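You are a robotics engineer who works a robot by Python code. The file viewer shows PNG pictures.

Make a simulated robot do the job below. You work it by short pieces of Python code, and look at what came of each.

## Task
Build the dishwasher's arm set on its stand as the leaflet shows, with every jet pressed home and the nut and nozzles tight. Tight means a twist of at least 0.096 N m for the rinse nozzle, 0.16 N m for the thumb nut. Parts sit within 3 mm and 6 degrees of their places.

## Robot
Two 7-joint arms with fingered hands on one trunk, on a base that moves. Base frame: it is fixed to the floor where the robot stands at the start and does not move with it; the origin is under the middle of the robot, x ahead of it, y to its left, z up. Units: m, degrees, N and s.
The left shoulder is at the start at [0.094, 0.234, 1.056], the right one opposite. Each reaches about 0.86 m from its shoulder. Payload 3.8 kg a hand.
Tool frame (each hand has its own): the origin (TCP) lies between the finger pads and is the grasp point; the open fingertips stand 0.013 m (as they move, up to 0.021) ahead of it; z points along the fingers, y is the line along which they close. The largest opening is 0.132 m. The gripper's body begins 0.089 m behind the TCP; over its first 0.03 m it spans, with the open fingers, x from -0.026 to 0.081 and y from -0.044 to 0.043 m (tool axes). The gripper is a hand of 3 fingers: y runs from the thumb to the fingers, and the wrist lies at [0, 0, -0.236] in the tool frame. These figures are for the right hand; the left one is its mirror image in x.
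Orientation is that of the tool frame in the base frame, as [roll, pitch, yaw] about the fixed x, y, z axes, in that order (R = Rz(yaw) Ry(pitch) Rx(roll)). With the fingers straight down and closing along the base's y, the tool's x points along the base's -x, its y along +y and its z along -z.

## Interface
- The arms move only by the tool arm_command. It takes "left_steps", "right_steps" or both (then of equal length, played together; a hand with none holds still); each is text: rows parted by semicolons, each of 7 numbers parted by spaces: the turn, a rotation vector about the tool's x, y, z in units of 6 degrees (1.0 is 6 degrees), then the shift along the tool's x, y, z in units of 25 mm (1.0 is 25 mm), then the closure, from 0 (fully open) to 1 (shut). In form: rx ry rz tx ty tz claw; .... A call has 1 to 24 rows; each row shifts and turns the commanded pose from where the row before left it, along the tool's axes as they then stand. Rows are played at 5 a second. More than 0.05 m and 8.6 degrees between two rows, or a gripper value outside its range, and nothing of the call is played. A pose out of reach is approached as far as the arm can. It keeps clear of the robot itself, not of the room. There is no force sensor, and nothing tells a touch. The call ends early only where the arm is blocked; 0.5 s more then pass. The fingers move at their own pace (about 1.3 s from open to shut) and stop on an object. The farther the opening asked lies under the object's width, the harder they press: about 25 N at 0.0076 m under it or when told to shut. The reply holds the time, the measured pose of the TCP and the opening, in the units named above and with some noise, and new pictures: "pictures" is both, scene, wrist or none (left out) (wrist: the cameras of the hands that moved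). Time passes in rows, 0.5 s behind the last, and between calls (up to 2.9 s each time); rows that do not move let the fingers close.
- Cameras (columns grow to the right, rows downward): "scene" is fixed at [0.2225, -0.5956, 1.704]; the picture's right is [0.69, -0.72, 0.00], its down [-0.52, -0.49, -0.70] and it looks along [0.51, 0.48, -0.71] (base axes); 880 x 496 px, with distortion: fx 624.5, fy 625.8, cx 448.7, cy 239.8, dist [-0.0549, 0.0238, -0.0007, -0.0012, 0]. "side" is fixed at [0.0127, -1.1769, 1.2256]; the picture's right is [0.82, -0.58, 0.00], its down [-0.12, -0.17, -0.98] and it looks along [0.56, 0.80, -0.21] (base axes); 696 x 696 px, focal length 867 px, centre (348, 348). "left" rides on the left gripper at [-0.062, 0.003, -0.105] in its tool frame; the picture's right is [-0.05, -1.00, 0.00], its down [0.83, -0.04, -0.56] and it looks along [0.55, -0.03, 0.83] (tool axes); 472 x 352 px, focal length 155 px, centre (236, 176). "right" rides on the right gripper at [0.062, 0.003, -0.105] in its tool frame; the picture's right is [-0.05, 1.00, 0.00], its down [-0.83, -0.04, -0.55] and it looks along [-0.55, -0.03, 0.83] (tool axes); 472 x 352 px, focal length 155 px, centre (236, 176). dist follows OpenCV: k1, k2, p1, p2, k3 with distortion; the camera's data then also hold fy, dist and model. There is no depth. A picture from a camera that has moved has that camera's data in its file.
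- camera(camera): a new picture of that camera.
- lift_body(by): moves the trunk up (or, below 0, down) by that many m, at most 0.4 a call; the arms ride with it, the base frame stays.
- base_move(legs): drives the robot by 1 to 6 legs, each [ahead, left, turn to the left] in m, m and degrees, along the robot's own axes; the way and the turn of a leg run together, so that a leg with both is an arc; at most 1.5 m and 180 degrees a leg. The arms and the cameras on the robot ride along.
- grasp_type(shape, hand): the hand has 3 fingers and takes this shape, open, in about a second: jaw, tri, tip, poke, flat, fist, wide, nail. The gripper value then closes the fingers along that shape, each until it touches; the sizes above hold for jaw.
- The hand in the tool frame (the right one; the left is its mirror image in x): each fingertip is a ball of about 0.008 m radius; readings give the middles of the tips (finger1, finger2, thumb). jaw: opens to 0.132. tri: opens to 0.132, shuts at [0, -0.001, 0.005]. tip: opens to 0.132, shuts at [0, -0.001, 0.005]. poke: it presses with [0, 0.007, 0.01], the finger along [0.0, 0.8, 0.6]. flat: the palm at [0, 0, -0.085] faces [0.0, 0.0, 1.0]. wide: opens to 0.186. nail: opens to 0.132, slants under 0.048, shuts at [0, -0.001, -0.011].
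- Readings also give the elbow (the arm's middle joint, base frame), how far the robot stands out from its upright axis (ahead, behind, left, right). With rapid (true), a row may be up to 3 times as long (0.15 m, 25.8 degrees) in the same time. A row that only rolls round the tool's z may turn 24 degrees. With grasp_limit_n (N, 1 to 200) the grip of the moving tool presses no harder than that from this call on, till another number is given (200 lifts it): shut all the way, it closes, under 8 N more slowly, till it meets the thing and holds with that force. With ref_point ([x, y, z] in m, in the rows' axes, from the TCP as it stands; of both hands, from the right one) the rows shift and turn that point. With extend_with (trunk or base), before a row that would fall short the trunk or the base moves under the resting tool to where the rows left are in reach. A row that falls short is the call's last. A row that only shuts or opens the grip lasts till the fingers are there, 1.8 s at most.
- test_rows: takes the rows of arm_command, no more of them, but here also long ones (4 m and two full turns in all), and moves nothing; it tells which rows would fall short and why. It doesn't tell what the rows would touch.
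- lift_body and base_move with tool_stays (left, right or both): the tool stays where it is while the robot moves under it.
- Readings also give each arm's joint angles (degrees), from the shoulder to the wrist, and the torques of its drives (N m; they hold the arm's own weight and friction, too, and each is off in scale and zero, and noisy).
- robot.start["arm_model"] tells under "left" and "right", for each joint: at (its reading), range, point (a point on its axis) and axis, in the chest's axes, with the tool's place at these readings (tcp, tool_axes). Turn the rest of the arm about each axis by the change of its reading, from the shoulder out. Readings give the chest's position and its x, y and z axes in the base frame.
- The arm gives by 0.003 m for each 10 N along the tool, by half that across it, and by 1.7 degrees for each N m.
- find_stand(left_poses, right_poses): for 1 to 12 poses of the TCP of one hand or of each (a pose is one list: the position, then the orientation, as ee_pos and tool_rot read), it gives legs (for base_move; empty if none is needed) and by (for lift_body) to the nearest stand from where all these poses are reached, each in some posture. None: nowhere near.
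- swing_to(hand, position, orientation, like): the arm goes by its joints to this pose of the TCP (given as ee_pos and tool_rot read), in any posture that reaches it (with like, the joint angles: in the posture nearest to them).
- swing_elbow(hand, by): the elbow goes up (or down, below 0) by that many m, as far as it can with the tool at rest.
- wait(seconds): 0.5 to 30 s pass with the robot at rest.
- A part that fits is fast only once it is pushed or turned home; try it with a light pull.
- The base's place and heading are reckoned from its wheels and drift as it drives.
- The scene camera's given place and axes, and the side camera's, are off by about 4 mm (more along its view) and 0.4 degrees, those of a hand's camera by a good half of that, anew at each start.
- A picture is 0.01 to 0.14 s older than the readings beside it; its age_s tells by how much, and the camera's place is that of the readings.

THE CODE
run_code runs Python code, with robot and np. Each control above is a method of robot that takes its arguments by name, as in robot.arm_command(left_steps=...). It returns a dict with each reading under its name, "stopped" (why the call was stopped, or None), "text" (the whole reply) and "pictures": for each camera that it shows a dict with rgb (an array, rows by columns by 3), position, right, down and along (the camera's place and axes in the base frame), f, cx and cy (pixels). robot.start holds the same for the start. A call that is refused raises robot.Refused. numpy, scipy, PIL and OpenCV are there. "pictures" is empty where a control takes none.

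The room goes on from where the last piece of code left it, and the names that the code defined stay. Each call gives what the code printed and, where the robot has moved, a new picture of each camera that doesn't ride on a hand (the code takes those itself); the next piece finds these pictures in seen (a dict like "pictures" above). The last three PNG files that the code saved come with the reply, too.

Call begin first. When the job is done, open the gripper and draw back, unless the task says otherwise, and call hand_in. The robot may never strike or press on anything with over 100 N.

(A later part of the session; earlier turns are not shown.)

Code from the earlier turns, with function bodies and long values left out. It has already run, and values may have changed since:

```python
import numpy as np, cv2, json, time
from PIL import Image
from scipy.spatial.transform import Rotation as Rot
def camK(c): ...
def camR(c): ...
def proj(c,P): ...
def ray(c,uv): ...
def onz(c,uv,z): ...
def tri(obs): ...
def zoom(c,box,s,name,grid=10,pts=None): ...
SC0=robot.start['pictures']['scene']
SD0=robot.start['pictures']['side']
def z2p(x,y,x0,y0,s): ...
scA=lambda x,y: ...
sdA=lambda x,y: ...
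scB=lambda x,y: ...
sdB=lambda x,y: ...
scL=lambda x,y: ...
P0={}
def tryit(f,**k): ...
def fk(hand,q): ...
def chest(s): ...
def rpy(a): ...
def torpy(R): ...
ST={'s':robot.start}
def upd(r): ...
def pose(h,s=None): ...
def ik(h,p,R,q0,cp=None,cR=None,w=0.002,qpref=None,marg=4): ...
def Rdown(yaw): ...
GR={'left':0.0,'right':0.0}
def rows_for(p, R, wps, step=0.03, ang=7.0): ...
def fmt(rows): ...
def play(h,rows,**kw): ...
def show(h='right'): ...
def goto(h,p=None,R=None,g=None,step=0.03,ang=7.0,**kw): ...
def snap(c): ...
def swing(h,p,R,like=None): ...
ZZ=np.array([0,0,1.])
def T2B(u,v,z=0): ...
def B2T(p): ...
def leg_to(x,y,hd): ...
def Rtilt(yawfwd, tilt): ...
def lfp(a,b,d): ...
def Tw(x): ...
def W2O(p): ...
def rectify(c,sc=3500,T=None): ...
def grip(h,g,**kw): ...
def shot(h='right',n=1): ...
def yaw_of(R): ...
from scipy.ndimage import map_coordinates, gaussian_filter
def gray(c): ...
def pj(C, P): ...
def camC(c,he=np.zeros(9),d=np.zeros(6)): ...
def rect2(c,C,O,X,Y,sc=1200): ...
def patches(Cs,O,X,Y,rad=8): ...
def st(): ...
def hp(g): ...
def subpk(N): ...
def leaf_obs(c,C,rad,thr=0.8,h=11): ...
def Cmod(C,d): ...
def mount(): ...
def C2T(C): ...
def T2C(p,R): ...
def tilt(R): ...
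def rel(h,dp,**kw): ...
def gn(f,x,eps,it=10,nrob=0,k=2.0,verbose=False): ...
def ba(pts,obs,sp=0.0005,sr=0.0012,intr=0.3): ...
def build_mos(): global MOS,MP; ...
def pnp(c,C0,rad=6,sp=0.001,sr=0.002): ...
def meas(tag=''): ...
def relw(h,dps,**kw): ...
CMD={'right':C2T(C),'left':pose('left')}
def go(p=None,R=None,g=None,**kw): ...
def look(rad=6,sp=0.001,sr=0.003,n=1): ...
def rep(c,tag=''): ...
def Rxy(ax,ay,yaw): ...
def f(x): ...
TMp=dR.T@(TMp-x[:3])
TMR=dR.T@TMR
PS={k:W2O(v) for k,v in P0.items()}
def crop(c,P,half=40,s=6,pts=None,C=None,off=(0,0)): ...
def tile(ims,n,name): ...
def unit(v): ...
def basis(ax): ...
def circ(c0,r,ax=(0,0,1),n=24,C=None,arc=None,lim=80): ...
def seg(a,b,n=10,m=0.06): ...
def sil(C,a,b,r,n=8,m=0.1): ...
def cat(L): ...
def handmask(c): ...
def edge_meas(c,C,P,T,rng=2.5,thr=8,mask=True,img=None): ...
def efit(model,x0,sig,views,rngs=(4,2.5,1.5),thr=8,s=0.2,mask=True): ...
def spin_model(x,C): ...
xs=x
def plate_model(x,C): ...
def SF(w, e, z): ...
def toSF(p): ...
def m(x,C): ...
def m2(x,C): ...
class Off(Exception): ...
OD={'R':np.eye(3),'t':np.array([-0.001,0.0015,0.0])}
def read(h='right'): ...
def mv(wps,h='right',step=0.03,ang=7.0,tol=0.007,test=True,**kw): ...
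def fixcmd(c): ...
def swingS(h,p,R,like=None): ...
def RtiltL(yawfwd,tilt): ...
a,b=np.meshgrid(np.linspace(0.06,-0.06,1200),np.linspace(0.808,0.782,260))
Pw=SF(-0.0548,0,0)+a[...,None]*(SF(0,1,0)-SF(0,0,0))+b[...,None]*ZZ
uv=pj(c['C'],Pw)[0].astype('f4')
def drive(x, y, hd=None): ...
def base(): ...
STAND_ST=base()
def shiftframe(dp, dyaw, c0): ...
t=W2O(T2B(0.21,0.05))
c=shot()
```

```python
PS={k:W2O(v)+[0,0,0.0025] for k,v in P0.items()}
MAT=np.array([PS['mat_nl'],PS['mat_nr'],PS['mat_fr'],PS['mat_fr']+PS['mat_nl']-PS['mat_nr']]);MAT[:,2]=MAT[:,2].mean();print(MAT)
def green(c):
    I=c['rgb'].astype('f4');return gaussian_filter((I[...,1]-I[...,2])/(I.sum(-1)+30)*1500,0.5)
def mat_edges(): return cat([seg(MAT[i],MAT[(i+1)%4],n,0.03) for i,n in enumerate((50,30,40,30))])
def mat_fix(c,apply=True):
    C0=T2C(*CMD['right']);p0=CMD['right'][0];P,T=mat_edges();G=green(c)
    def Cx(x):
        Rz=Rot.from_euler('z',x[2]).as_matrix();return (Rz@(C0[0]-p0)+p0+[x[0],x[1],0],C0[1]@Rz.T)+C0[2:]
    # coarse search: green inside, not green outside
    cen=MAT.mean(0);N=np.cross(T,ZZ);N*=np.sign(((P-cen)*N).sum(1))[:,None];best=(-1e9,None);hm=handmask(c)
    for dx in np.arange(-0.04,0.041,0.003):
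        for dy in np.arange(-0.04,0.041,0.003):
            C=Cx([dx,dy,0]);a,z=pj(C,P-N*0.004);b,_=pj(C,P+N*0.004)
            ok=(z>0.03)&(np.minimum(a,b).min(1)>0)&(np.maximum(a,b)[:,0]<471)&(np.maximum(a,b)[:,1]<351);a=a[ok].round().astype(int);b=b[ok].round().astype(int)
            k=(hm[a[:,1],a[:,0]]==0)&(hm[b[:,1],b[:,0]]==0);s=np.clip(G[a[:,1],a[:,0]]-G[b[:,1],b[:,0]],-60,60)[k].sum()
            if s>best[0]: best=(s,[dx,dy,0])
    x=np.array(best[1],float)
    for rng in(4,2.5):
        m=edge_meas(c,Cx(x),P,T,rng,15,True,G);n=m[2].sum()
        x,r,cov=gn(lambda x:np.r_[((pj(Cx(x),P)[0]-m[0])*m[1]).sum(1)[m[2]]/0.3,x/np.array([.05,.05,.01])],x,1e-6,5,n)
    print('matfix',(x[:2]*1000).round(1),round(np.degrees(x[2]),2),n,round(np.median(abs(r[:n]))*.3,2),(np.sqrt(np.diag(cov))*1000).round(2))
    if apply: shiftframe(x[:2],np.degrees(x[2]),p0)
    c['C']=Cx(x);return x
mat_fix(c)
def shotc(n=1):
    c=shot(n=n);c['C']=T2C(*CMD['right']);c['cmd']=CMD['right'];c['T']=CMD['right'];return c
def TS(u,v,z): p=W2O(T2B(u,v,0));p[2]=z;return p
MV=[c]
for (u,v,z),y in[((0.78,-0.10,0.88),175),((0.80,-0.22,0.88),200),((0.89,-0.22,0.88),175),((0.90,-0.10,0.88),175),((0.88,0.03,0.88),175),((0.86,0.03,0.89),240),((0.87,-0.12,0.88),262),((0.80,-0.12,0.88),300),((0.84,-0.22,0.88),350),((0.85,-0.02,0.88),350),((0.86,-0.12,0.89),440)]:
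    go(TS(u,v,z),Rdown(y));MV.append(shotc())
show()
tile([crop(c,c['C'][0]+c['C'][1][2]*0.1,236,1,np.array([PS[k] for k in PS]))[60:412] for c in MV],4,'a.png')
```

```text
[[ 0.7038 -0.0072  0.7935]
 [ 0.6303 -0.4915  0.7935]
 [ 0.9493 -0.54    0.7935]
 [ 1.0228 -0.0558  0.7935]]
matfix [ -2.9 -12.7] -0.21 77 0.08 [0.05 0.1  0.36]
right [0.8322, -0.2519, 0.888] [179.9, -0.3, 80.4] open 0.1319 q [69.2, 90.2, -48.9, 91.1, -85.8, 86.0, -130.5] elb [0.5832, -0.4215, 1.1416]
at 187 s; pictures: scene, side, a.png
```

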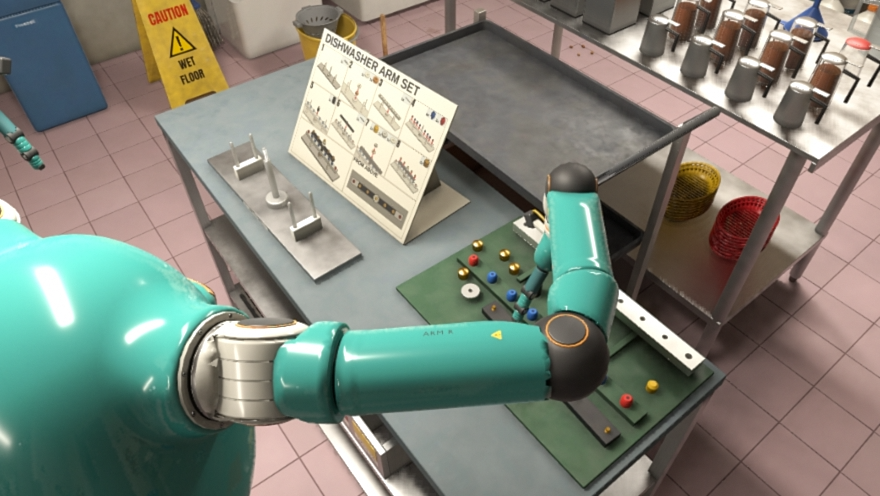

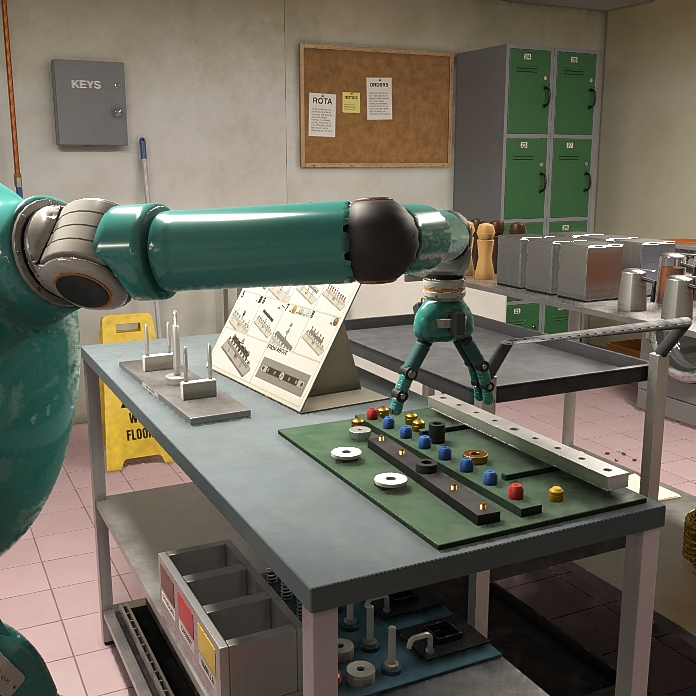

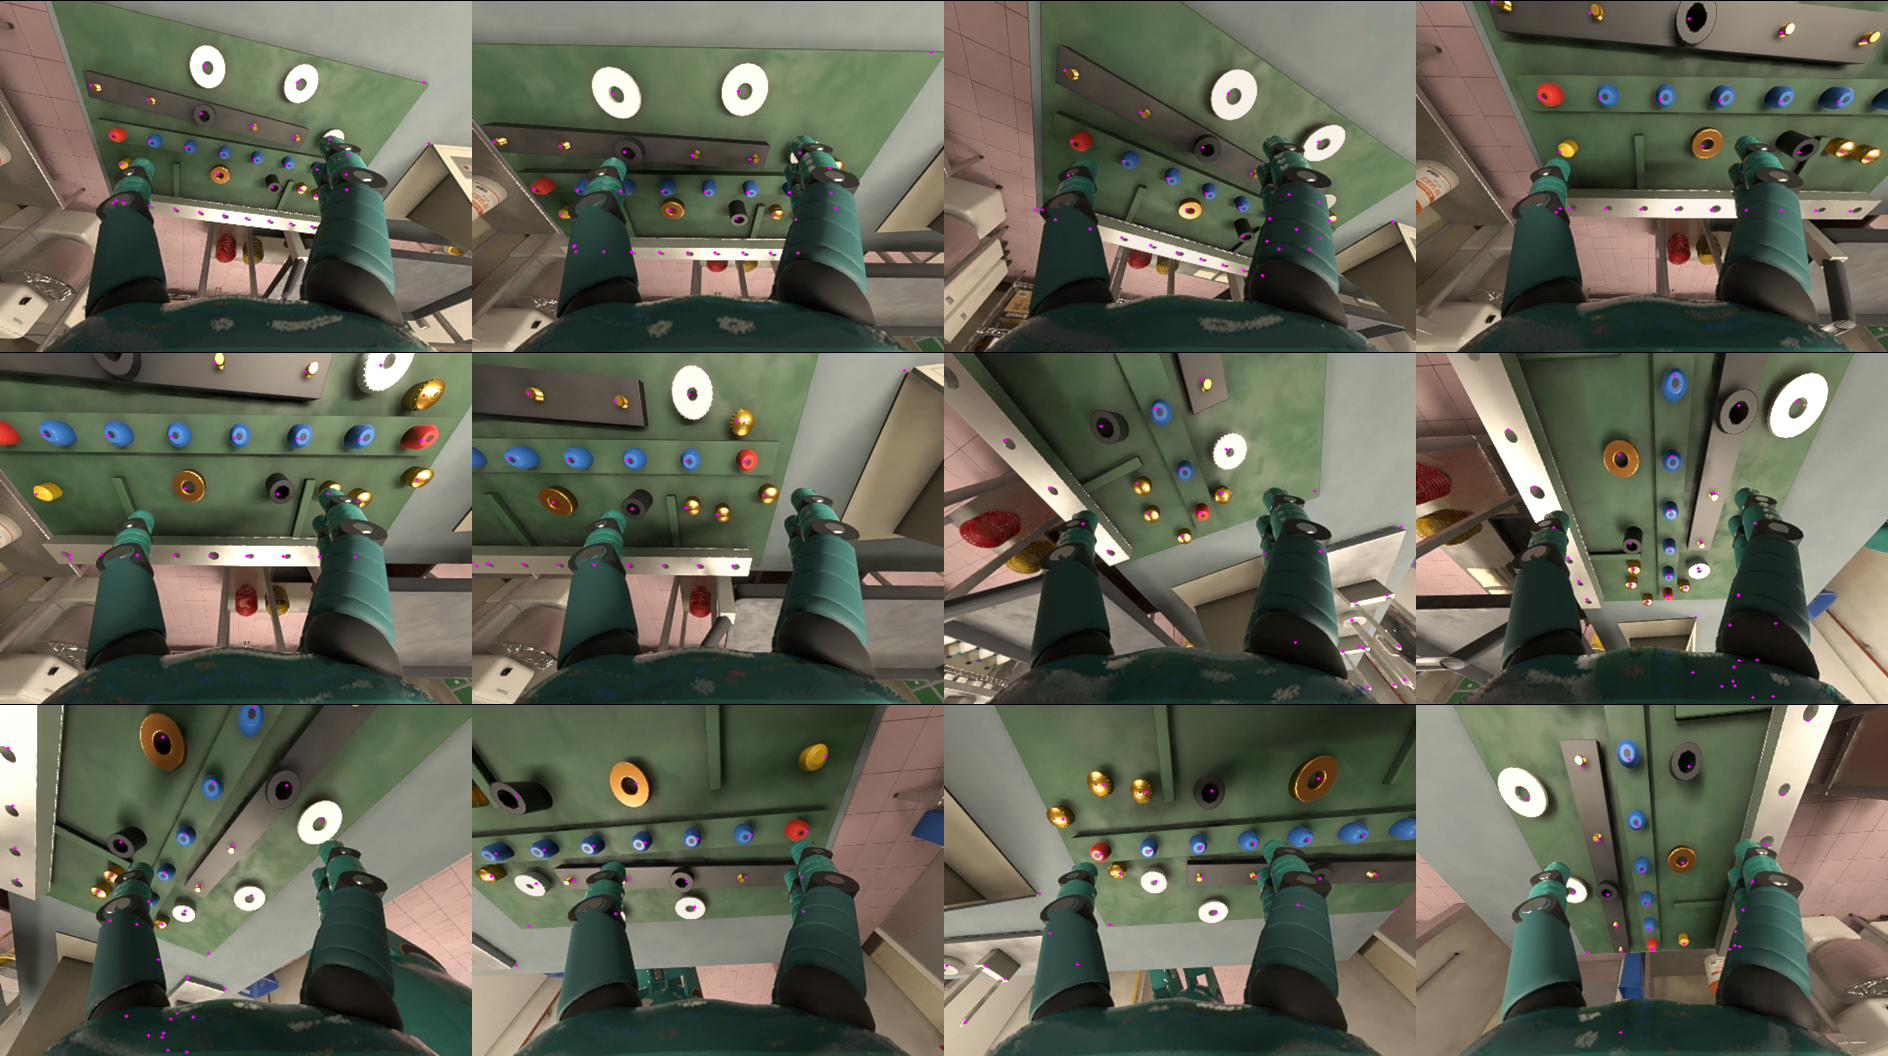

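```python
def rect(cx,cy,z,a,hl,hw,ns=(8,30,8,30),m=0.04):
    e=np.array([-np.sin(a),np.cos(a),0]);w=np.array([np.cos(a),np.sin(a),0]);c0=np.array([cx,cy,z])
    k=[c0+i*hl*e+j*hw*w for i,j in((-1,-1),(-1,1),(1,1),(1,-1))]
    return cat([seg(k[i],k[(i+1)%4],n,m) for i,n in enumerate(ns)]),np.array(k)
MVg=[dict(c,rgb=green(c),hm=handmask(c)) for c in MV]
cen=MAT.mean(0)
xm,sd,q=efit(lambda x,C:rect(*x,ns=(30,40,30,40))[0],[cen[0],cen[1]+0.002,0.7935,np.radians(-8.65),0.245,0.161],[.005,.005,.004,.02,.005,.005],MVg,(5,3,2),15);print('mat',xm*1000,q,np.degrees(xm[3]))
def Z(x,z): return np.array([x[0],x[1],z])
def ringm(x,C): return cat([circ(Z(x,x[2]),x[3],n=28),circ(Z(x,x[2]),x[4],n=14)])
PT={}
for k,ro,ri in(('wash1',.0227,.007),('wash2',.0227,.007),('bush',.018,.0075),('spacer',.012,.0075),('nut',.017,.004),('hub',.015,.0075)):
    p=PS[k]+[0,0.003,0];x,sd,q=efit(ringm,[*p,ro,ri],[.003,.003,.003,.002,.001],MV,(4,3,2,1.5));PT[k]=x;print(k,(x*1000).round(2),((x[:3]-PS[k])*1000).round(1),q)
ims=[]
for k,vs in(('wash1',(1,8,10)),('bush',(3,5,8)),('spacer',(5,6,9)),('nut',(5,6,10)),('hub',(1,7,8))):
    ims+=[crop(MV[i],PT[k][:3],30,6,ringm(PT[k],None)[0]) for i in vs]
tile([ims[j*3+i] for i in range(3) for j in range(5)],5,'a.png')
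ims=[]
for k,vs in(('j2',(4,5,6,10)),('n3',(3,5,6,10)),('cap',(3,4,9,11)),('stud1',(1,4,5,7)),('h2',(4,5,6,7))):
    ims+=[crop(MV[i],PS[k]+[0,0.003,-0.005],18,10) for i in vs]
tile([ims[j*4+i] for i in range(4) for j in range(5)],5,'b.png')
```

```text
mat [ 821.4573 -267.4416  798.2457 -151.3731  244.9958  156.5091] (542, 0.355) -8.673039233184944
wash1 [ 710.25 -189.76  812.63   22.35    6.97] [1.  4.7 3.1] (251, 0.361)
wash2 [ 695.66 -313.95  812.98   22.32    7.18] [0.8 4.9 4.1] (253, 0.259)
bush [ 860.17 -302.53  811.26   18.11    7.07] [-1.1  5.2  2.8] (412, 0.341)
spacer [ 873.84 -201.87  828.93   12.88    7.29] [-2.   3.5  3.6] (394, 0.418)
nut [ 785.7  -119.57  814.92   17.      3.65] [-0.2  3.2  3.7] (266, 0.357)
hub [ 751.99 -320.79  825.59   14.54    7.46] [1.1 5.1 2.8] (296, 0.367)
at 187 s; pictures: a.png, b.png
```

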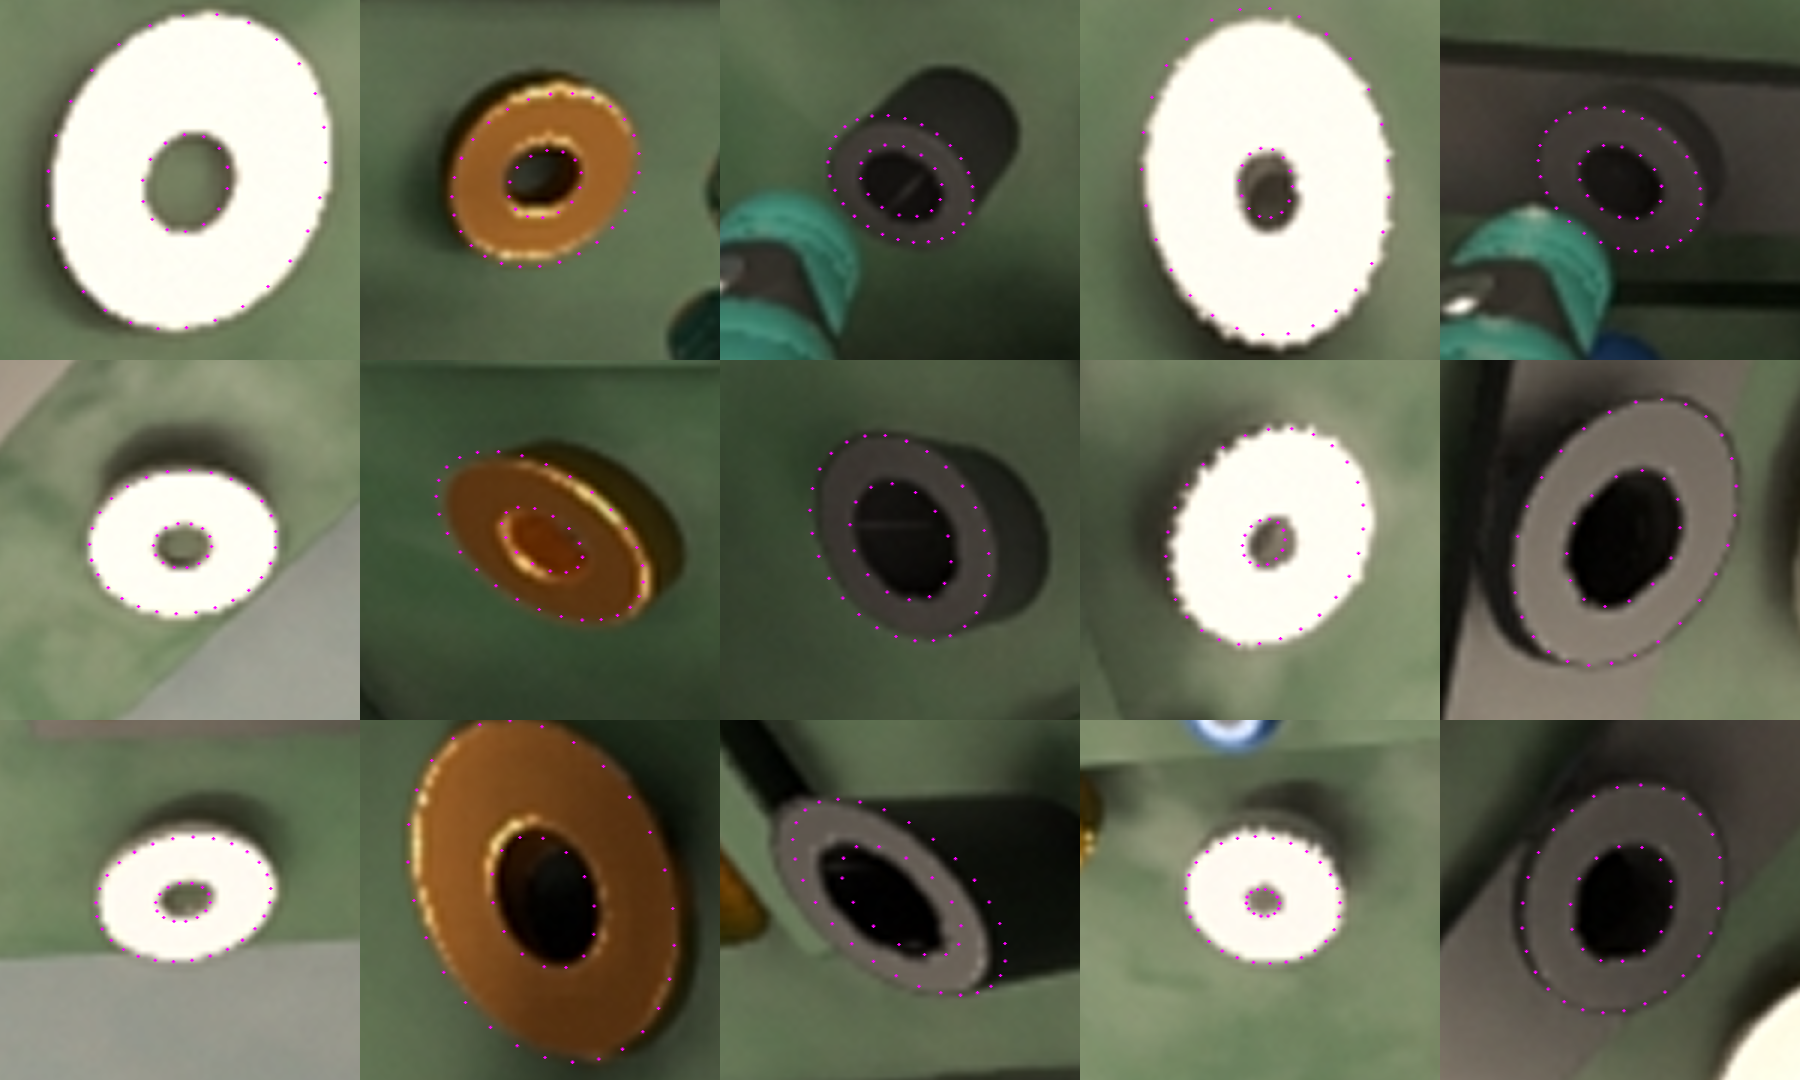

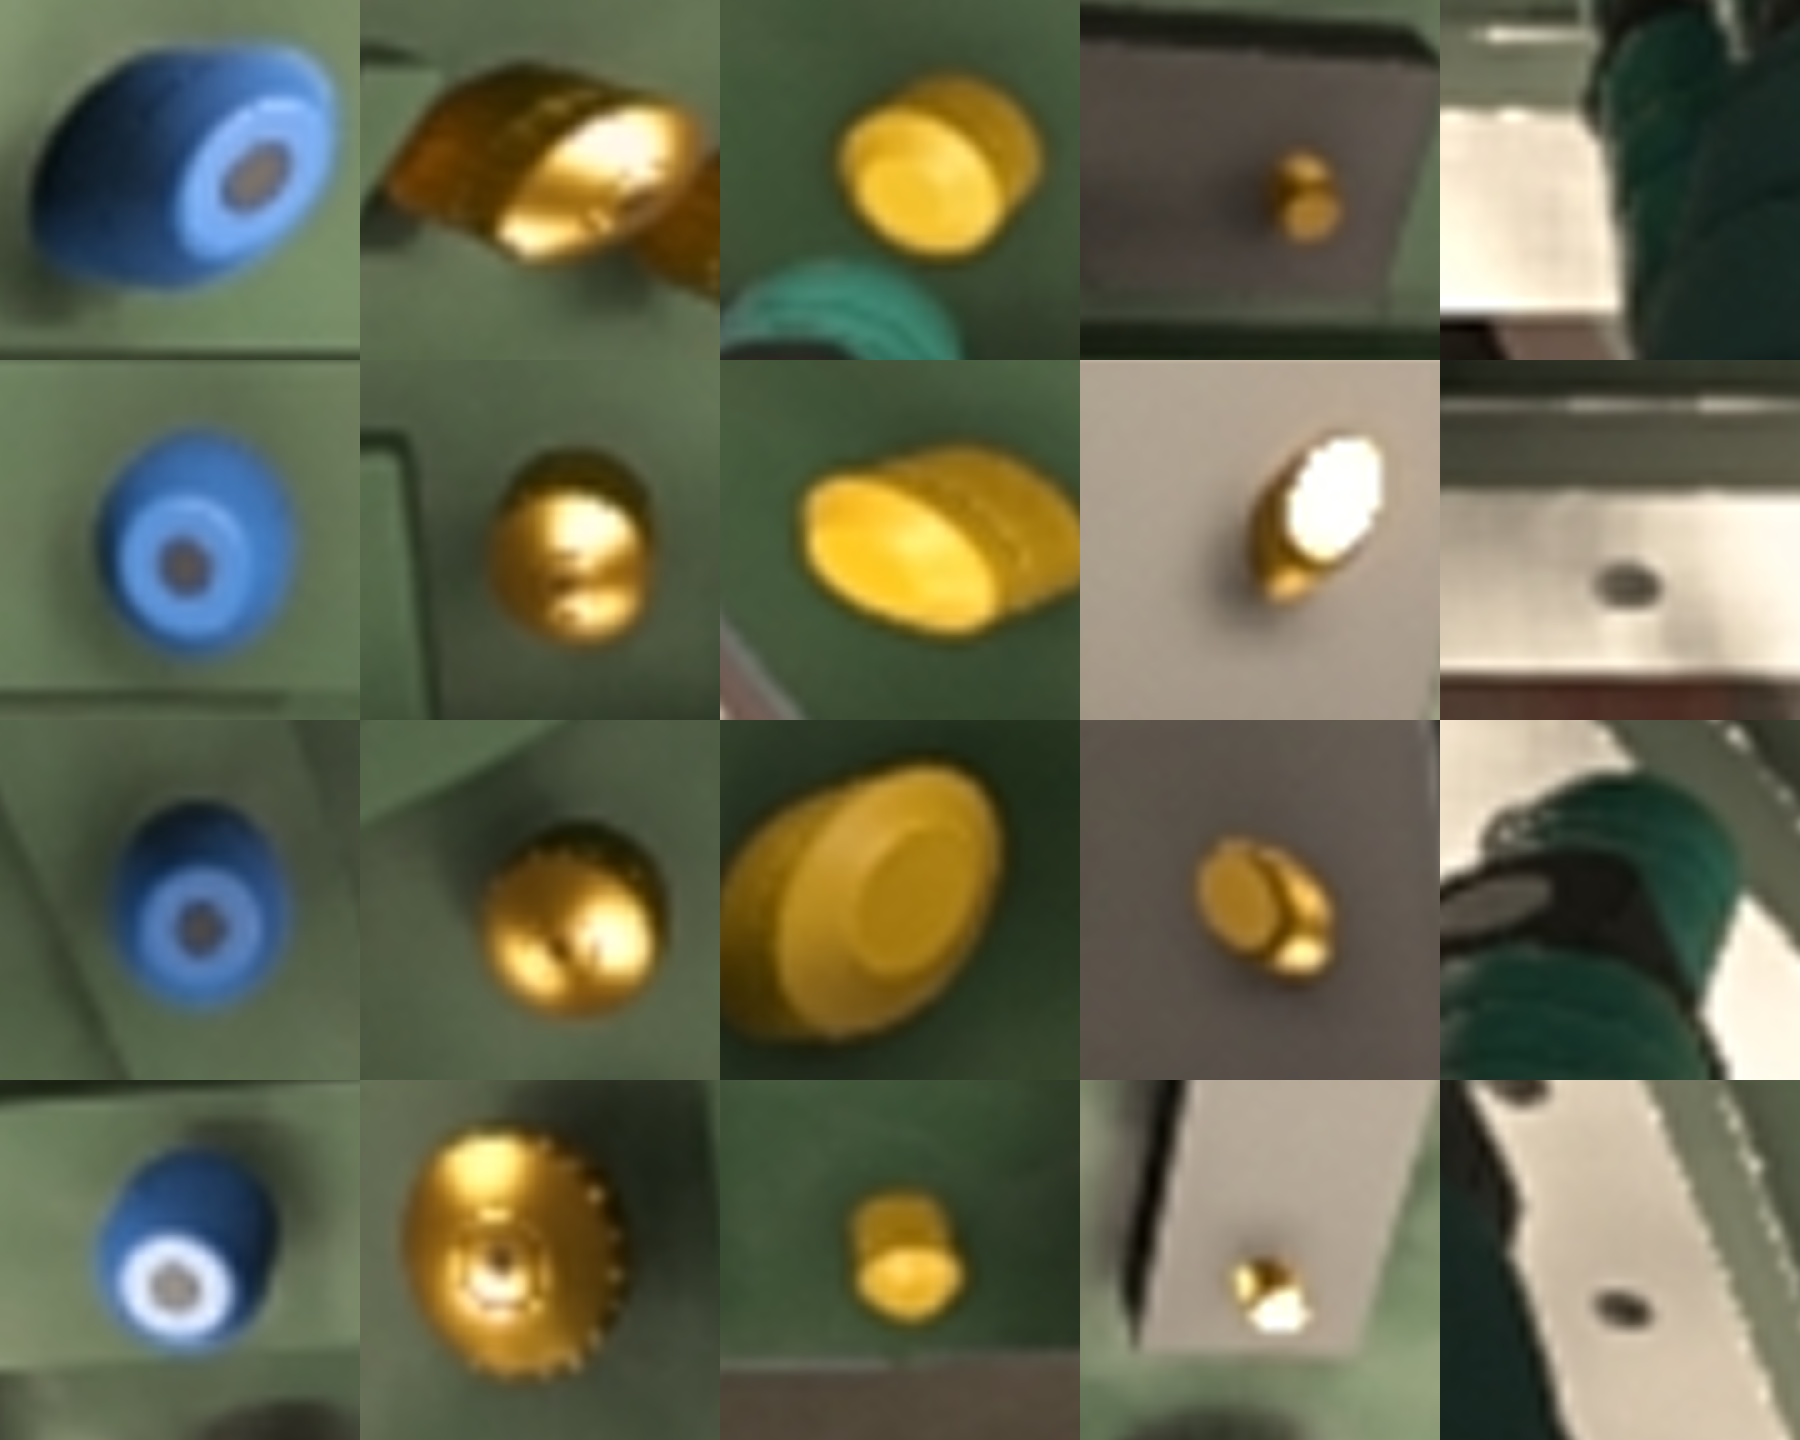

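```python
DZ=-0.003
for c in MV: c['C']=(c['C'][0]+[0,0,DZ],)+c['C'][1:];c['C0']=c['C']
CMD['right']=(CMD['right'][0]+[0,0,DZ],CMD['right'][1])
MAP={}
def jetm(x,C,d=None):
    d=JD if d is None else d  # r, hcyl, rtop, h, rdot
    return cat([circ(Z(x,x[2]),d[0],n=9,C=C,arc='near',lim=70),sil(C,Z(x,x[2]),Z(x,x[2]+d[1]),d[0],3,0.2),circ(Z(x,x[2]+d[3]),d[2],n=14),circ(Z(x,x[2]+d[3]),d[4],n=8)])
def cylm(x,C,d):  # r,h
    return cat([circ(Z(x,x[2]),d[0],n=9,C=C,arc='near',lim=70),sil(C,Z(x,x[2]),Z(x,x[2]+d[1]),d[0],3,0.2),circ(Z(x,x[2]+d[1]),d[0],n=9,C=C,arc='far',lim=80)])
def tubem(x,C):  # x,y,ztop,ro,ri,h
    return cat([ringm(x,C),circ(Z(x,x[2]-x[5]),x[3],n=9,C=C,arc='near',lim=55),sil(C,Z(x,x[2]-x[5]),Z(x,x[2]),x[3],2,0.3)])
def armpt(x,e,w=0,z=0): a=x[3];return np.array([x[0]-np.sin(a)*e+np.cos(a)*w,x[1]+np.cos(a)*e+np.sin(a)*w,x[2]+z])
def washm(x,C): # cx,cy,z,a,hl,hw,rc,rb,rr
    return cat([rect(*x[:6],ns=(4,30,4,30))[0]]+[circ(armpt(x,0.05*i),x[6] if i==0 else x[8] if abs(i)==4 else x[7],n=8) for i in range(-4,5)])
def rinsem(x,C): # cx,cy,z,a,hl,hw,hubh,ro,ri,e1,e2,sh,sr
    return cat([rect(*x[:6],ns=(4,24,4,24))[0],circ(armpt(x,0,0,x[6]),x[7],n=20),circ(armpt(x,0,0,x[6]),x[8],n=12)]+[circ(armpt(x,e,0,x[11]),x[12],n=8) for e in(x[9],x[10],-x[9],-x[10])])
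JD=np.array([0.009,0.010,0.0058,0.018,0.0025]);ND=np.array([0.0095,0.014]);CD=np.array([0.009,0.013])
o=np.array([-0.001,0.004,0])
for k in('wash1','wash2','nut'): MAP[k]=[ringm,PT[k]+[0,0,DZ,0,0],[.002]*3+[.001]*2]
MAP['bush']=[tubem,np.r_[PT['bush']+[0,0,DZ,0,0],0.013],[.002]*3+[.001]*2+[.003]]
MAP['spacer']=[tubem,np.r_[PT['spacer']+[0,0,DZ,0,0],0.031],[.002]*3+[.001]*2+[.003]]
for i in range(1,9): MAP['j%d'%i]=[jetm,PS['j%d'%i]+o-[0,0,0.018],[.002]*3]
for i in range(1,5): MAP['n%d'%i]=[lambda x,C:cylm(x,C,ND),Z(PS['n%d'%i]+o,0.795),[.002]*3]
MAP['cap']=[lambda x,C:cylm(x,C,CD),Z(PS['cap']+o,0.795),[.002]*3]
d=PS['h1']-PS['h8'];MAP['warm']=[washm,np.r_[PS['hc']+o-[0.002,0,0],np.arctan2(-d[0],d[1]),0.218,0.0175,0.007,0.0045,0.0055],[.003,.003,.003,.01,.003,.001,.001,.001,.001]]
d=PS['stud1']-PS['stud4'];MAP['rarm']=[rinsem,np.r_[PT['hub'][:2],0.8085,np.arctan2(-d[0],d[1]),0.16,0.016,0.014,0.0145,0.0075,0.075,0.145,0.009,0.0035],[.003,.003,.003,.01,.003,.001,.003,.001,.001,.002,.002,.002,.001]]
MAP['mat']=[lambda x,C:rect(*x,ns=(30,40,30,40))[0],xm+[0,0,DZ,0,0,0],[.003,.003,.003,.01,.003,.003]]
def map_edges(C,keys=None): return cat([MAP[k][0](MAP[k][1],C) for k in (keys or MAP)])
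def epose(c,C0,edges,rngs=(2.5,1.5),sp=0.0006,sr=0.003,piv=None,thr=8):
    piv=C0[0]+C0[1].T@(TMR.T@-TMp) if piv is None else piv
    def Cx(x):
        R=Rot.from_rotvec(x[3:]).as_matrix();return (R@(C0[0]-piv)+piv+x[:3],C0[1]@R.T)+tuple(C0[2:])
    x=np.zeros(6)
    for rng in rngs:
        P,T=edges(Cx(x));m=edge_meas(c,Cx(x),P,T,rng,thr);n=m[2].sum()
        x,r,cov=gn(lambda x:np.r_[((pj(Cx(x),P)[0]-m[0])*m[1]).sum(1)[m[2]]/0.3,x[:3]/sp,x[3:]/sr],x,1e-6,5,n,k=max(1.2,rng*0.6))
    return Cx(x),x,(int(n),round(float(np.median(abs(r[:n])))*.3,3))
t0=time.time()
for it in range(3):
    for k,(m,x,s) in MAP.items():
        MAP[k][1],sd,q=efit(m,x,s,MV,(3,2) if it==0 else (1.5,))
    js=['j%d'%i for i in range(1,9)];ns=['n%d'%i for i in range(1,5)]
    JD,_,qj=efit(lambda d,C:cat([jetm(MAP[k][1],C,d) for k in js]),JD,[.001]*5,MV,(1.5,))
    ND,_,qn=efit(lambda d,C:cat([cylm(MAP[k][1],C,d) for k in ns]),ND,[.001,.002],MV,(1.5,))
    CD,_,qc=efit(lambda d,C:cylm(MAP['cap'][1],C,d),CD,[.001,.002],MV,(1.5,))
    out=[]
    for c in MV: c['C'],x,q=epose(c,c['C0'],map_edges,sp=0.0006 if c is not MV[0] else 0.002);out.append((x*1000,q))
    print(it,time.time()-t0,JD*1000,ND*1000,CD*1000,qj,qn,qc)
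for x,q in out: print(x.round(2),q)
for k in MAP: print(k,(MAP[k][1]*1000).round(2))
```

```text
0 11.498976469039917 [ 9.133  10.0584  5.9539 17.788   2.4952] [ 9.4043 14.0096] [ 9.021  13.0651] (2107, 0.408) (566, 0.547) (114, 0.307)
1 17.64190173149109 [ 9.1723 10.1453  6.0435 17.5731  2.5743] [ 9.3521 13.6641] [ 8.9307 12.9715] (2409, 0.187) (637, 0.363) (127, 0.119)
2 24.377315044403076 [ 9.2042 10.2124  6.0562 17.4152  2.5777] [ 9.427 13.239] [ 8.9252 12.9591] (2407, 0.177) (635, 0.301) (128, 0.135)
[-0.8  -0.2  -0.8   2.98  5.78 -1.56] (786, 0.159)
[ 0.18 -0.33 -1.05 -4.5   3.03  1.19] (681, 0.177)
[ 0.11 -0.55 -0.34  4.28  0.68 -2.31] (653, 0.144)
[ 0.61  0.22  1.78 -3.6   0.71 -2.54] (606, 0.166)
[ 0.33 -0.    0.   -3.1   2.04 -2.76] (647, 0.185)
[-0.99  0.34 -0.14 -2.97  3.24 -2.69] (576, 0.155)
[ 0.72 -0.53 -0.25  0.25 -3.88  1.38] (409, 0.166)
[-0.44  0.04 -0.18  0.8  -3.39  0.11] (704, 0.192)
[-0.11  0.62 -0.6  -2.44 -3.67  2.51] (619, 0.166)
[-0.21 -0.46 -0.91 -4.18  3.27  0.95] (622, 0.174)
[-0.53  1.26 -0.45 -3.68  3.76 -1.87] (585, 0.165)
[ 0.08 -0.33 -0.48  6.01  0.7  -0.88] (609, 0.176)
wash1 [ 710.24 -189.78  809.71   22.34    7.01]
wash2 [ 695.78 -313.97  809.75   22.34    7.1 ]
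nut [ 785.48 -119.13  811.24   17.08    4.08]
bush [ 860.08 -302.65  807.85   18.11    7.13   10.49]
spacer [ 873.7  -201.97  826.32   12.89    7.29   29.36]
j1 [842.65 -75.73 808.  ]
j2 [ 834.41 -130.31  808.  ]
j3 [ 826.04 -184.78  807.89]
j4 [ 817.7  -239.21  808.03]
j5 [ 809.36 -293.61  808.06]
j6 [ 801.02 -348.01  808.13]
j7 [ 792.74 -402.26  808.23]
j8 [ 784.42 -456.69  808.69]
n1 [885.47 -48.37 796.25]
n2 [ 903.05 -104.1   795.38]
n3 [ 888.21 -140.5   795.6 ]
n4 [811.09 -77.72 795.93]
cap [ 843.1  -471.36  797.23]
warm [ 951.24 -291.55  825.93 -151.6   220.89   18.4     6.98    4.58    5.31]
rarm [ 751.92 -320.66  810.46 -210.78  159.9    15.98   11.89   14.56    7.39   74.93  144.96    7.93    3.15]
mat [ 821.54 -267.63  795.76 -151.23  244.99  156.53]
at 187 s; pictures: none, as the robot has not moved
```

```python
xm=MAP['mat'][1];MAT=rect(*xm)[1];MATZ=xm[2]
def gw(w): return float(np.clip(1-w/0.132,0,1))
def lookm(sp=0.001,sr=0.003,rngs=(3,2,1.5),keys=None):
    c=shotc();c['C'],x,q=epose(c,c['C'],lambda C:map_edges(C,keys),rngs,sp,sr);c['T']=C2T(c['C']);c['n']=q;return c
def blend(c,a=0.7,ar=0.5):
    p,R=CMD['right'];p1,R1=c['T'];rv=Rot.from_matrix(R1@R.T).as_rotvec()
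    CMD['right']=(p+a*(p1-p),Rot.from_rotvec(ar*rv).as_matrix()@R)
def tcp_for(P,R,ih): return np.array(P)-R@np.array(ih)
def yawto(y,p=None,g=None):
    # turn about the vertical to unwrapped yaw y without passing joint 7's end
    q7=ST['s']['right_joint angles'][6];y0=yaw_of(CMD['right'][1]);d=(y-y0+180)%360-180
    if q7-d>172: d+=360
    if q7-d<-172: d-=360
    n=int(np.ceil(abs(d)/100+1e-9));p0=CMD['right'][0];p=p0 if p is None else np.array(p)
    return mv([(p0+(p-p0)*(i+1)/n,Rdown(y0+d*(i+1)/n),g) for i in range(n)],ang=8)
b=MAP['bush'][1];Rg=Rdown(178)
yawto(178,Z(b,0.88),gw(0.060));go(tcp_for(Z(b,0.845),Rg,(0,0.001,0)));show()
c=lookm(0.002);rep(c);blend(c,1,0.7)
go(tcp_for(Z(b,0.828),Rg,(0,0.001,0)),Rg);c=lookm();rep(c);print(ST['s']['right_fingertips'])
def view(c,name='a.png',pts=None,P=None,half=90,s=6):
    P=c['T'][0] if P is None else P
    Image.fromarray(crop(c,P,half,s,pts)).save(name)
view(c,pts=map_edges(c['C'])[0])
```

```text
right [0.8632, -0.2901, 0.8456] [-180.0, -0.1, 178.1] open 0.0599 q [69.8, 87.3, -54.4, 79.3, -86.0, 81.5, 121.8] elb [0.5944, -0.4119, 1.126]
 [ 858.85 -303.46  844.96] [ -0.2   -0.01 177.82] n (521, 0.186) cam-cmd [-1.2   0.2  -0.04] [-0.01  0.2  -0.18]
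 [ 860.24 -303.32  827.4 ] [ -0.22  -0.02 177.82] n (466, 0.213) cam-cmd [ 0.19  0.33 -0.6 ] [-0.03  0.22 -0.18]
[[0.0116, 0.0379, 0.005], [-0.0117, 0.0377, 0.0049], [-0.0002, -0.0393, 0.0034]]
at 196 s; pictures: scene, side, a.png
```

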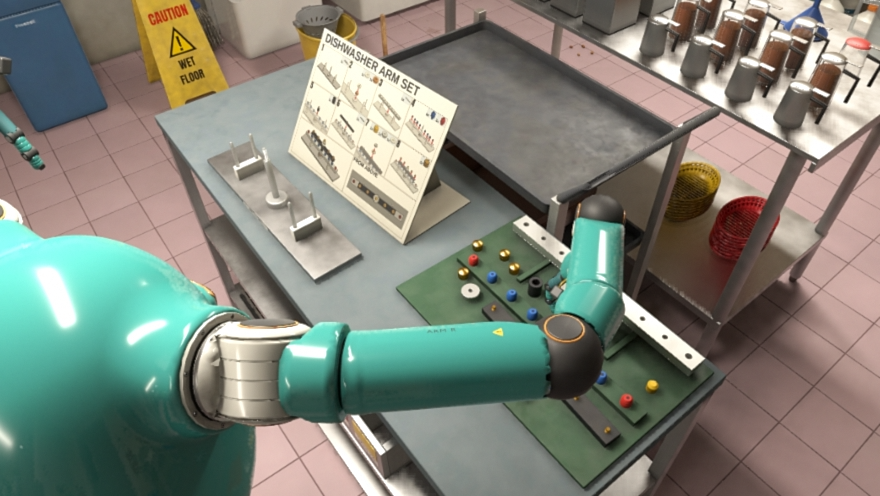

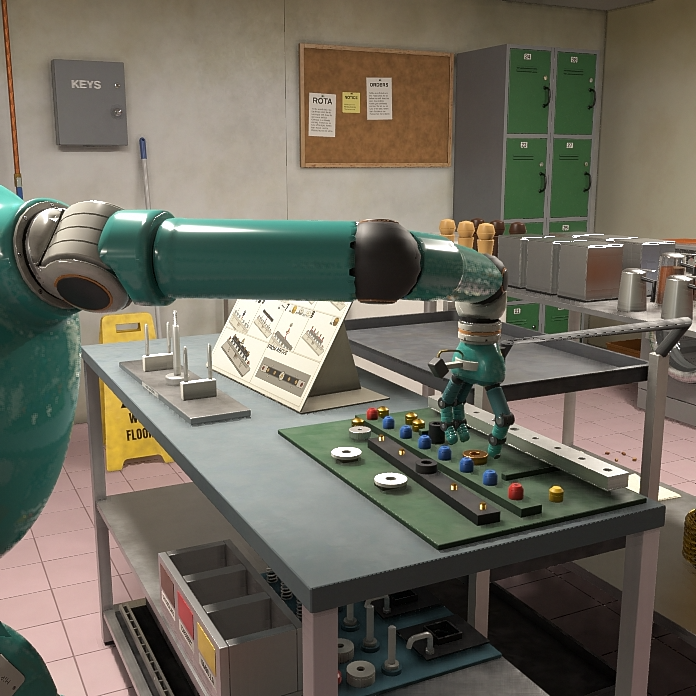

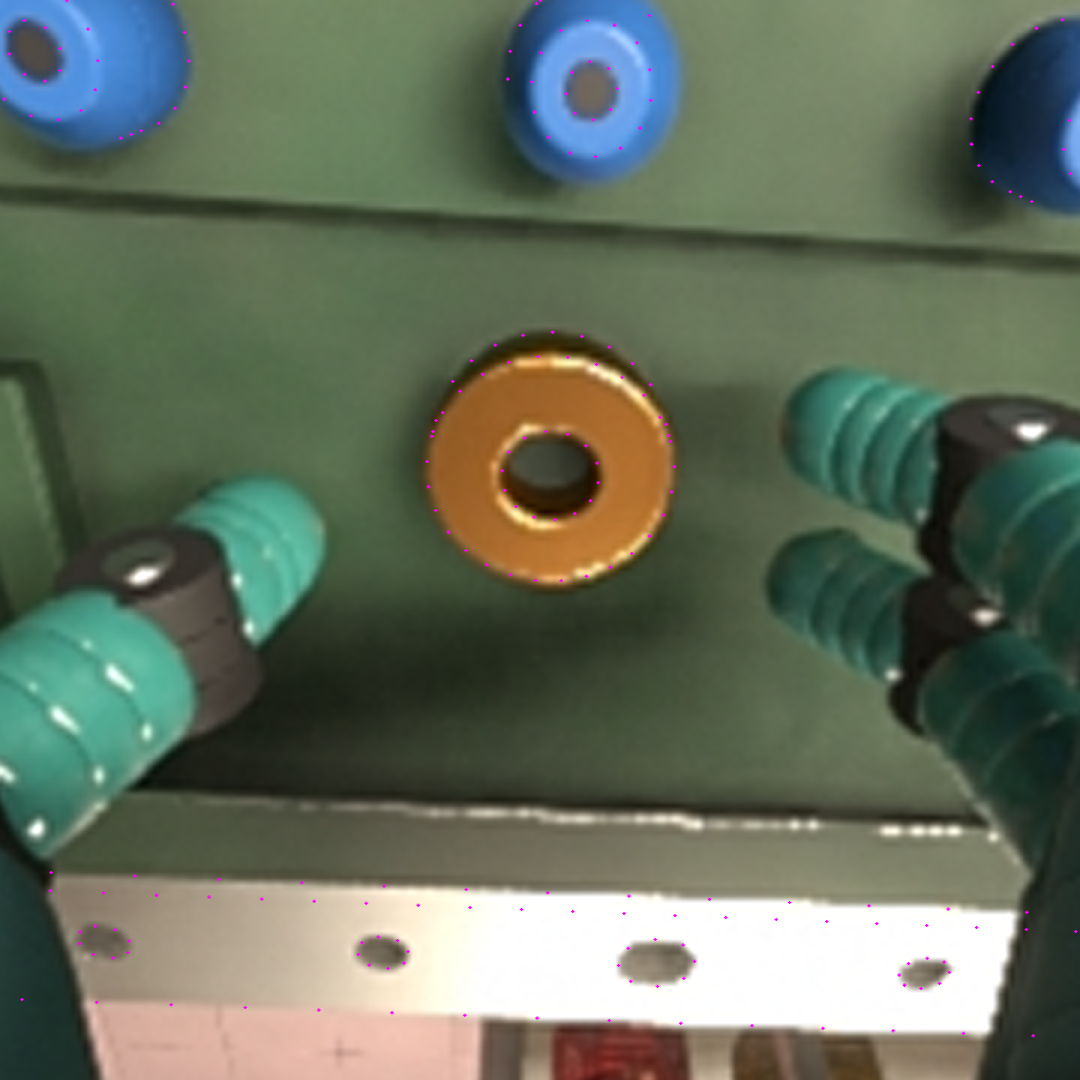

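```python
blend(c)
go(tcp_for(Z(b,MATZ+0.0148),Rg,(0,0.001,0)),step=0.006);c=lookm();rep(c);c1=c
r=grip('right',1.0,grasp_limit_n=12);print(r['right_opening'],r['right_fingertips'])
oth=[k for k in MAP if k!='bush']
c=lookm(keys=oth);rep(c)
def inhand(c,model,x0,sig,rngs=(3,2,1.5),**k):
    # fit a part's model in a frame that is the tool's, turned so that z is up: (x,-y,-z)
    Ct=T2C(np.zeros(3),Rdown(0));return efit(model,x0,sig,[dict(c,C=Ct)],rngs,**k)
CT=T2C(np.zeros(3),Rdown(0))
def toH(P,T): return Rdown(0)@(T[1].T@(np.array(P)-T[0]))
def fromH(P,T): return T[0]+T[1]@(Rdown(0).T@np.array(P))
h0=toH(b[:3],c['T']);print(h0*1000)
x,sd,q=inhand(c,lambda x,C:tubem(np.r_[x,b[3:]],C),h0,[.003,.003,.0003]);print(x*1000,q)
a1=crop(c,(0,0,0),45,8,tubem(np.r_[x,b[3:]],CT)[0],C=CT)
go(CMD['right'][0]+[0,0,0.03],step=0.008);c=lookm(keys=oth);rep(c)
x,sd,q=inhand(c,lambda x,C:tubem(np.r_[x,b[3:]],C),x,[.003,.003,.0003]);print(x*1000,q,ST['s']['right_opening'],ST['s']['right_fingertips']);IH=x
tile([a1,crop(c,(0,0,0),45,8,tubem(np.r_[x,b[3:]],CT)[0],C=CT)],2,'a.png')
```

```text
[ 859.97 -304.38  811.  ] [ -0.24  -0.   177.8 ] n (438, 0.244) cam-cmd [-0.08 -0.72  0.44] [ 0.01  0.12 -0.12]
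0.0344 [[0.012, 0.0259, 0.0044], [-0.0121, 0.0263, 0.0055], [0.0, -0.0253, 0.0046]]
 [ 860.17 -304.32  810.84] [ -0.21  -0.02 177.81] n (403, 0.246) cam-cmd [ 0.12 -0.67  0.29] [-0.01  0.1  -0.1 ]
[ 0.1353 -1.6676 -2.9896]
[ 0.2722 -1.8871 -2.7176] (46, 0.201)
 [ 860.12 -304.17  841.16] [ -0.13  -0.   177.81] n (457, 0.176) cam-cmd [ 0.07 -0.51  0.61] [ 0.01  0.02 -0.11]
[ 0.6634 -2.7045 -2.3558] (38, 0.168) 0.0276 [[0.0121, 0.0229, 0.0048], [-0.0109, 0.0222, 0.0043], [0.0006, -0.0198, 0.0038]]
at 199 s; pictures: scene, side, a.png
```

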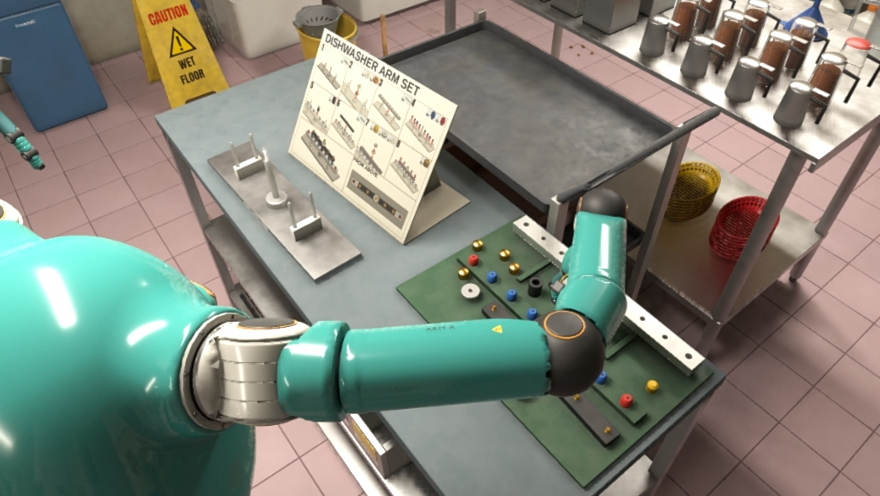

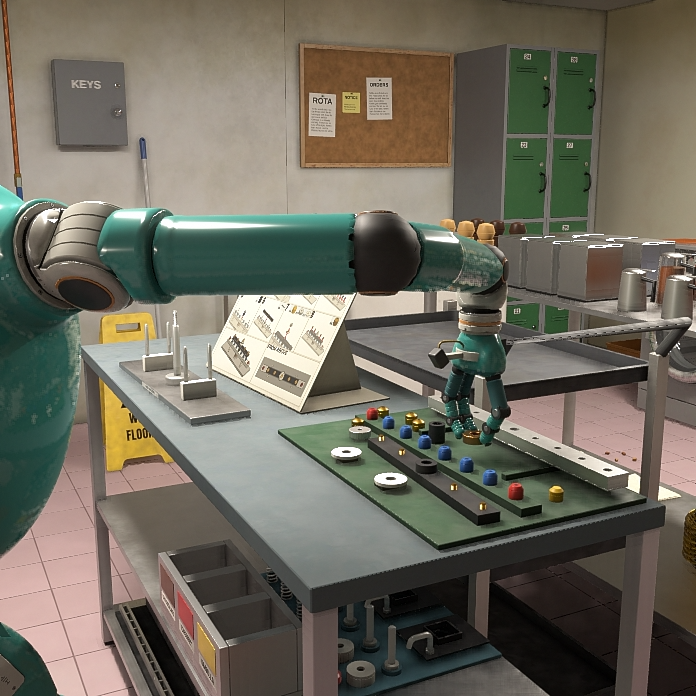

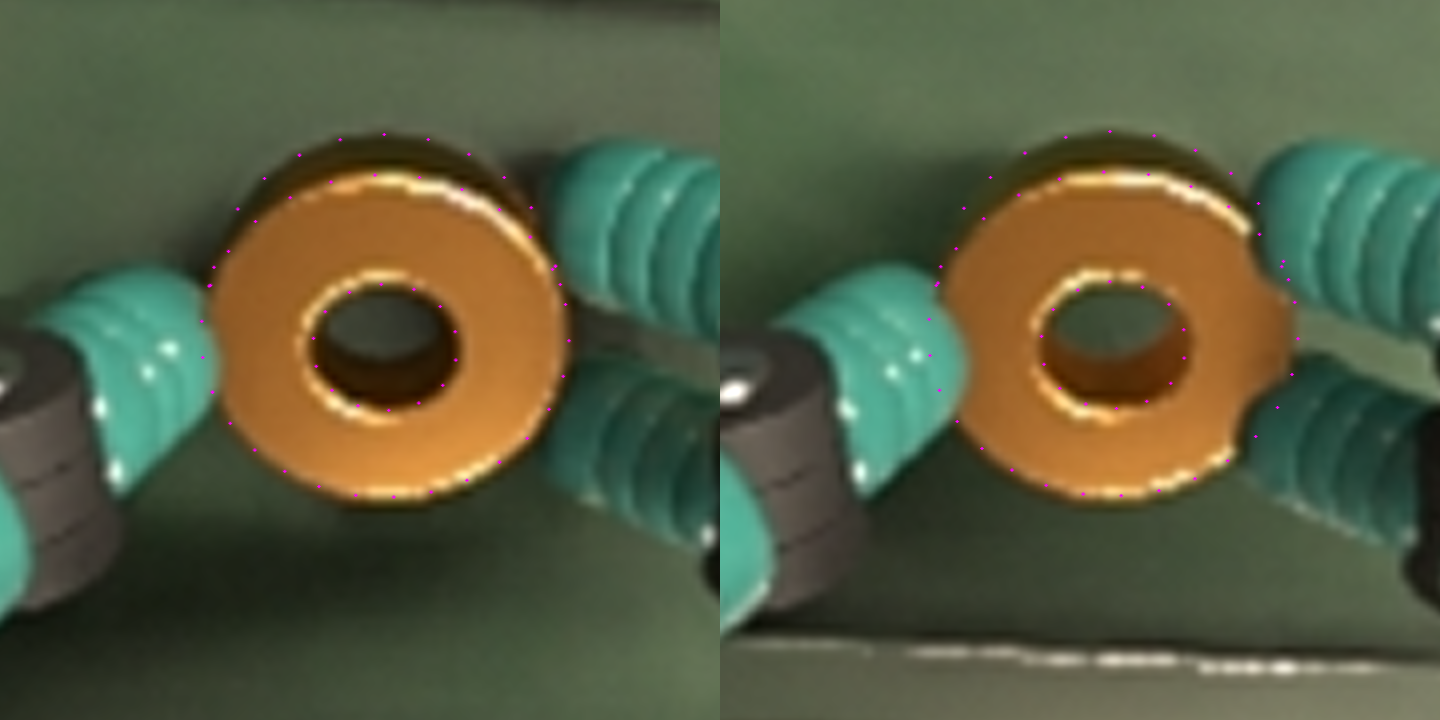

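```python
del MAP['bush']
def bodypt(a,l,z):
    x,y,h=base();h=np.radians(h);return np.array([x+a*np.cos(h)-l*np.sin(h),y+a*np.sin(h)+l*np.cos(h),z])
def relocate(p1,R1):
    # adopt a camera fix after driving: shift the frame in x, y, yaw, and take z and tilt into the commanded pose
    p,R=CMD['right'];dy=(yaw_of(R1)-yaw_of(R)+180)%360-180
    print('fix',((p1-p)*1000).round(1),round(dy,2));shiftframe(p1-p,dy,p)
    p,R=CMD['right'];rv=Rot.from_matrix(R1@R.T).as_rotvec();CMD['right']=(p1.copy(),Rot.from_rotvec(0.6*rv).as_matrix()@R)
def to_stand(e=0.0,yaw=195,z=1.0):
    p=CMD['right'][0]
    if p[2]<z-0.03: go((p[0],p[1],z-0.03))
    yawto(yaw,bodypt(0.43,-0.29,z))
    x0,y0,_=base();t=np.array(STAND_ST[:2])+(SF(0,e,0)-SF(0,0,0))[:2];k=(t[1]-y0)/0.46
    drive(t[0]-0.003*k,t[1]-0.013*k,STAND_ST[2]);shiftframe((0.003*k,0.013*k),0.2*k,CMD['right'][0])
    upd(robot.wait(seconds=0.5))
    c=look(24,0.01,0.01);print('n',c['n'])
    if c['n']<15: raise Off('no fix')
    relocate(*c['T']);return c
c=to_stand();show()
go(SF(0,0,0.985),Rdown(195));c=look();rep(c);blend(c)
def topview(c,C,P,half=0.03,sc=12000,ax=None,circles=(),Rv=None):
    n=int(2*half*sc);a=(np.arange(n)-(n-1)/2)/sc;Rv=np.array([[0,-1,0],[-1,0,0.]]) if Rv is None else Rv
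    Pw=np.array(P)+a[None,:,None]*Rv[0]+a[:,None,None]*Rv[1];uv=pj(C,Pw)[0].astype('f4')
    im=cv2.remap(c['rgb'],uv[...,0],uv[...,1],cv2.INTER_CUBIC)
    for r in circles:
        for t in np.arange(0,360,15): cv2.circle(im,(int(((n-1)/2+r*sc*np.cos(np.radians(t)))*4),int(((n-1)/2+r*sc*np.sin(np.radians(t)))*4)),5,(255,0,255),-1,cv2.LINE_AA,2)
    return im
def handmask(c):
    if 'hm' not in c:
        r,g,b=[c['rgb'][...,i].astype('f4') for i in range(3)]
        m=((r<0.72*g)&(b>0.78*g)&(b<1.12*g)).astype('u1');m=cv2.morphologyEx(m,cv2.MORPH_OPEN,np.ones((2,2),'u1'))
        c['hm']=cv2.dilate(m,np.ones((3,3),'u1'))
    return c['hm']
def ring2(x,C): return cat([circ(x[:3],x[3],n=60),circ(x[:3],x[4],n=36)])
x,sd,q=inhand(c,ring2,np.r_[IH,0.018,0.0072],[.002,.002,.0001,.0005,.0005],(2,1.5));print(x*1000,q);IH=x[:3]
tile([topview(c,CT,IH,circles=(0.018,0.0072)),crop(c,SF(0,0,0.94),45,8,spin_model(xs,c['C'])[0])],2,'a.png')
```

```text
base [ 0.1532  0.4646 20.4   ] read-cmd [-2.5  0.6  1.4]
n 72
fix [-6.5 -7.1 -0.1] -0.43
right [0.6547, 0.3432, 1.0014] [-179.9, 0.4, -164.6] open 0.0278 q [89.1, 85.3, -47.1, 116.1, -77.2, 101.1, 149.7] elb [0.5522, 0.0672, 1.1756]
 [687.86 352.21 984.87] [   0.2    -0.07 -164.96] n 72 cam-cmd [-0.87  0.2  -0.13] [-0.07 -0.2   0.04]
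[ 0.6594 -2.5058 -2.3562 17.8428  7.4115] (73, 0.158)
at 209 s; pictures: scene, side, a.png
```

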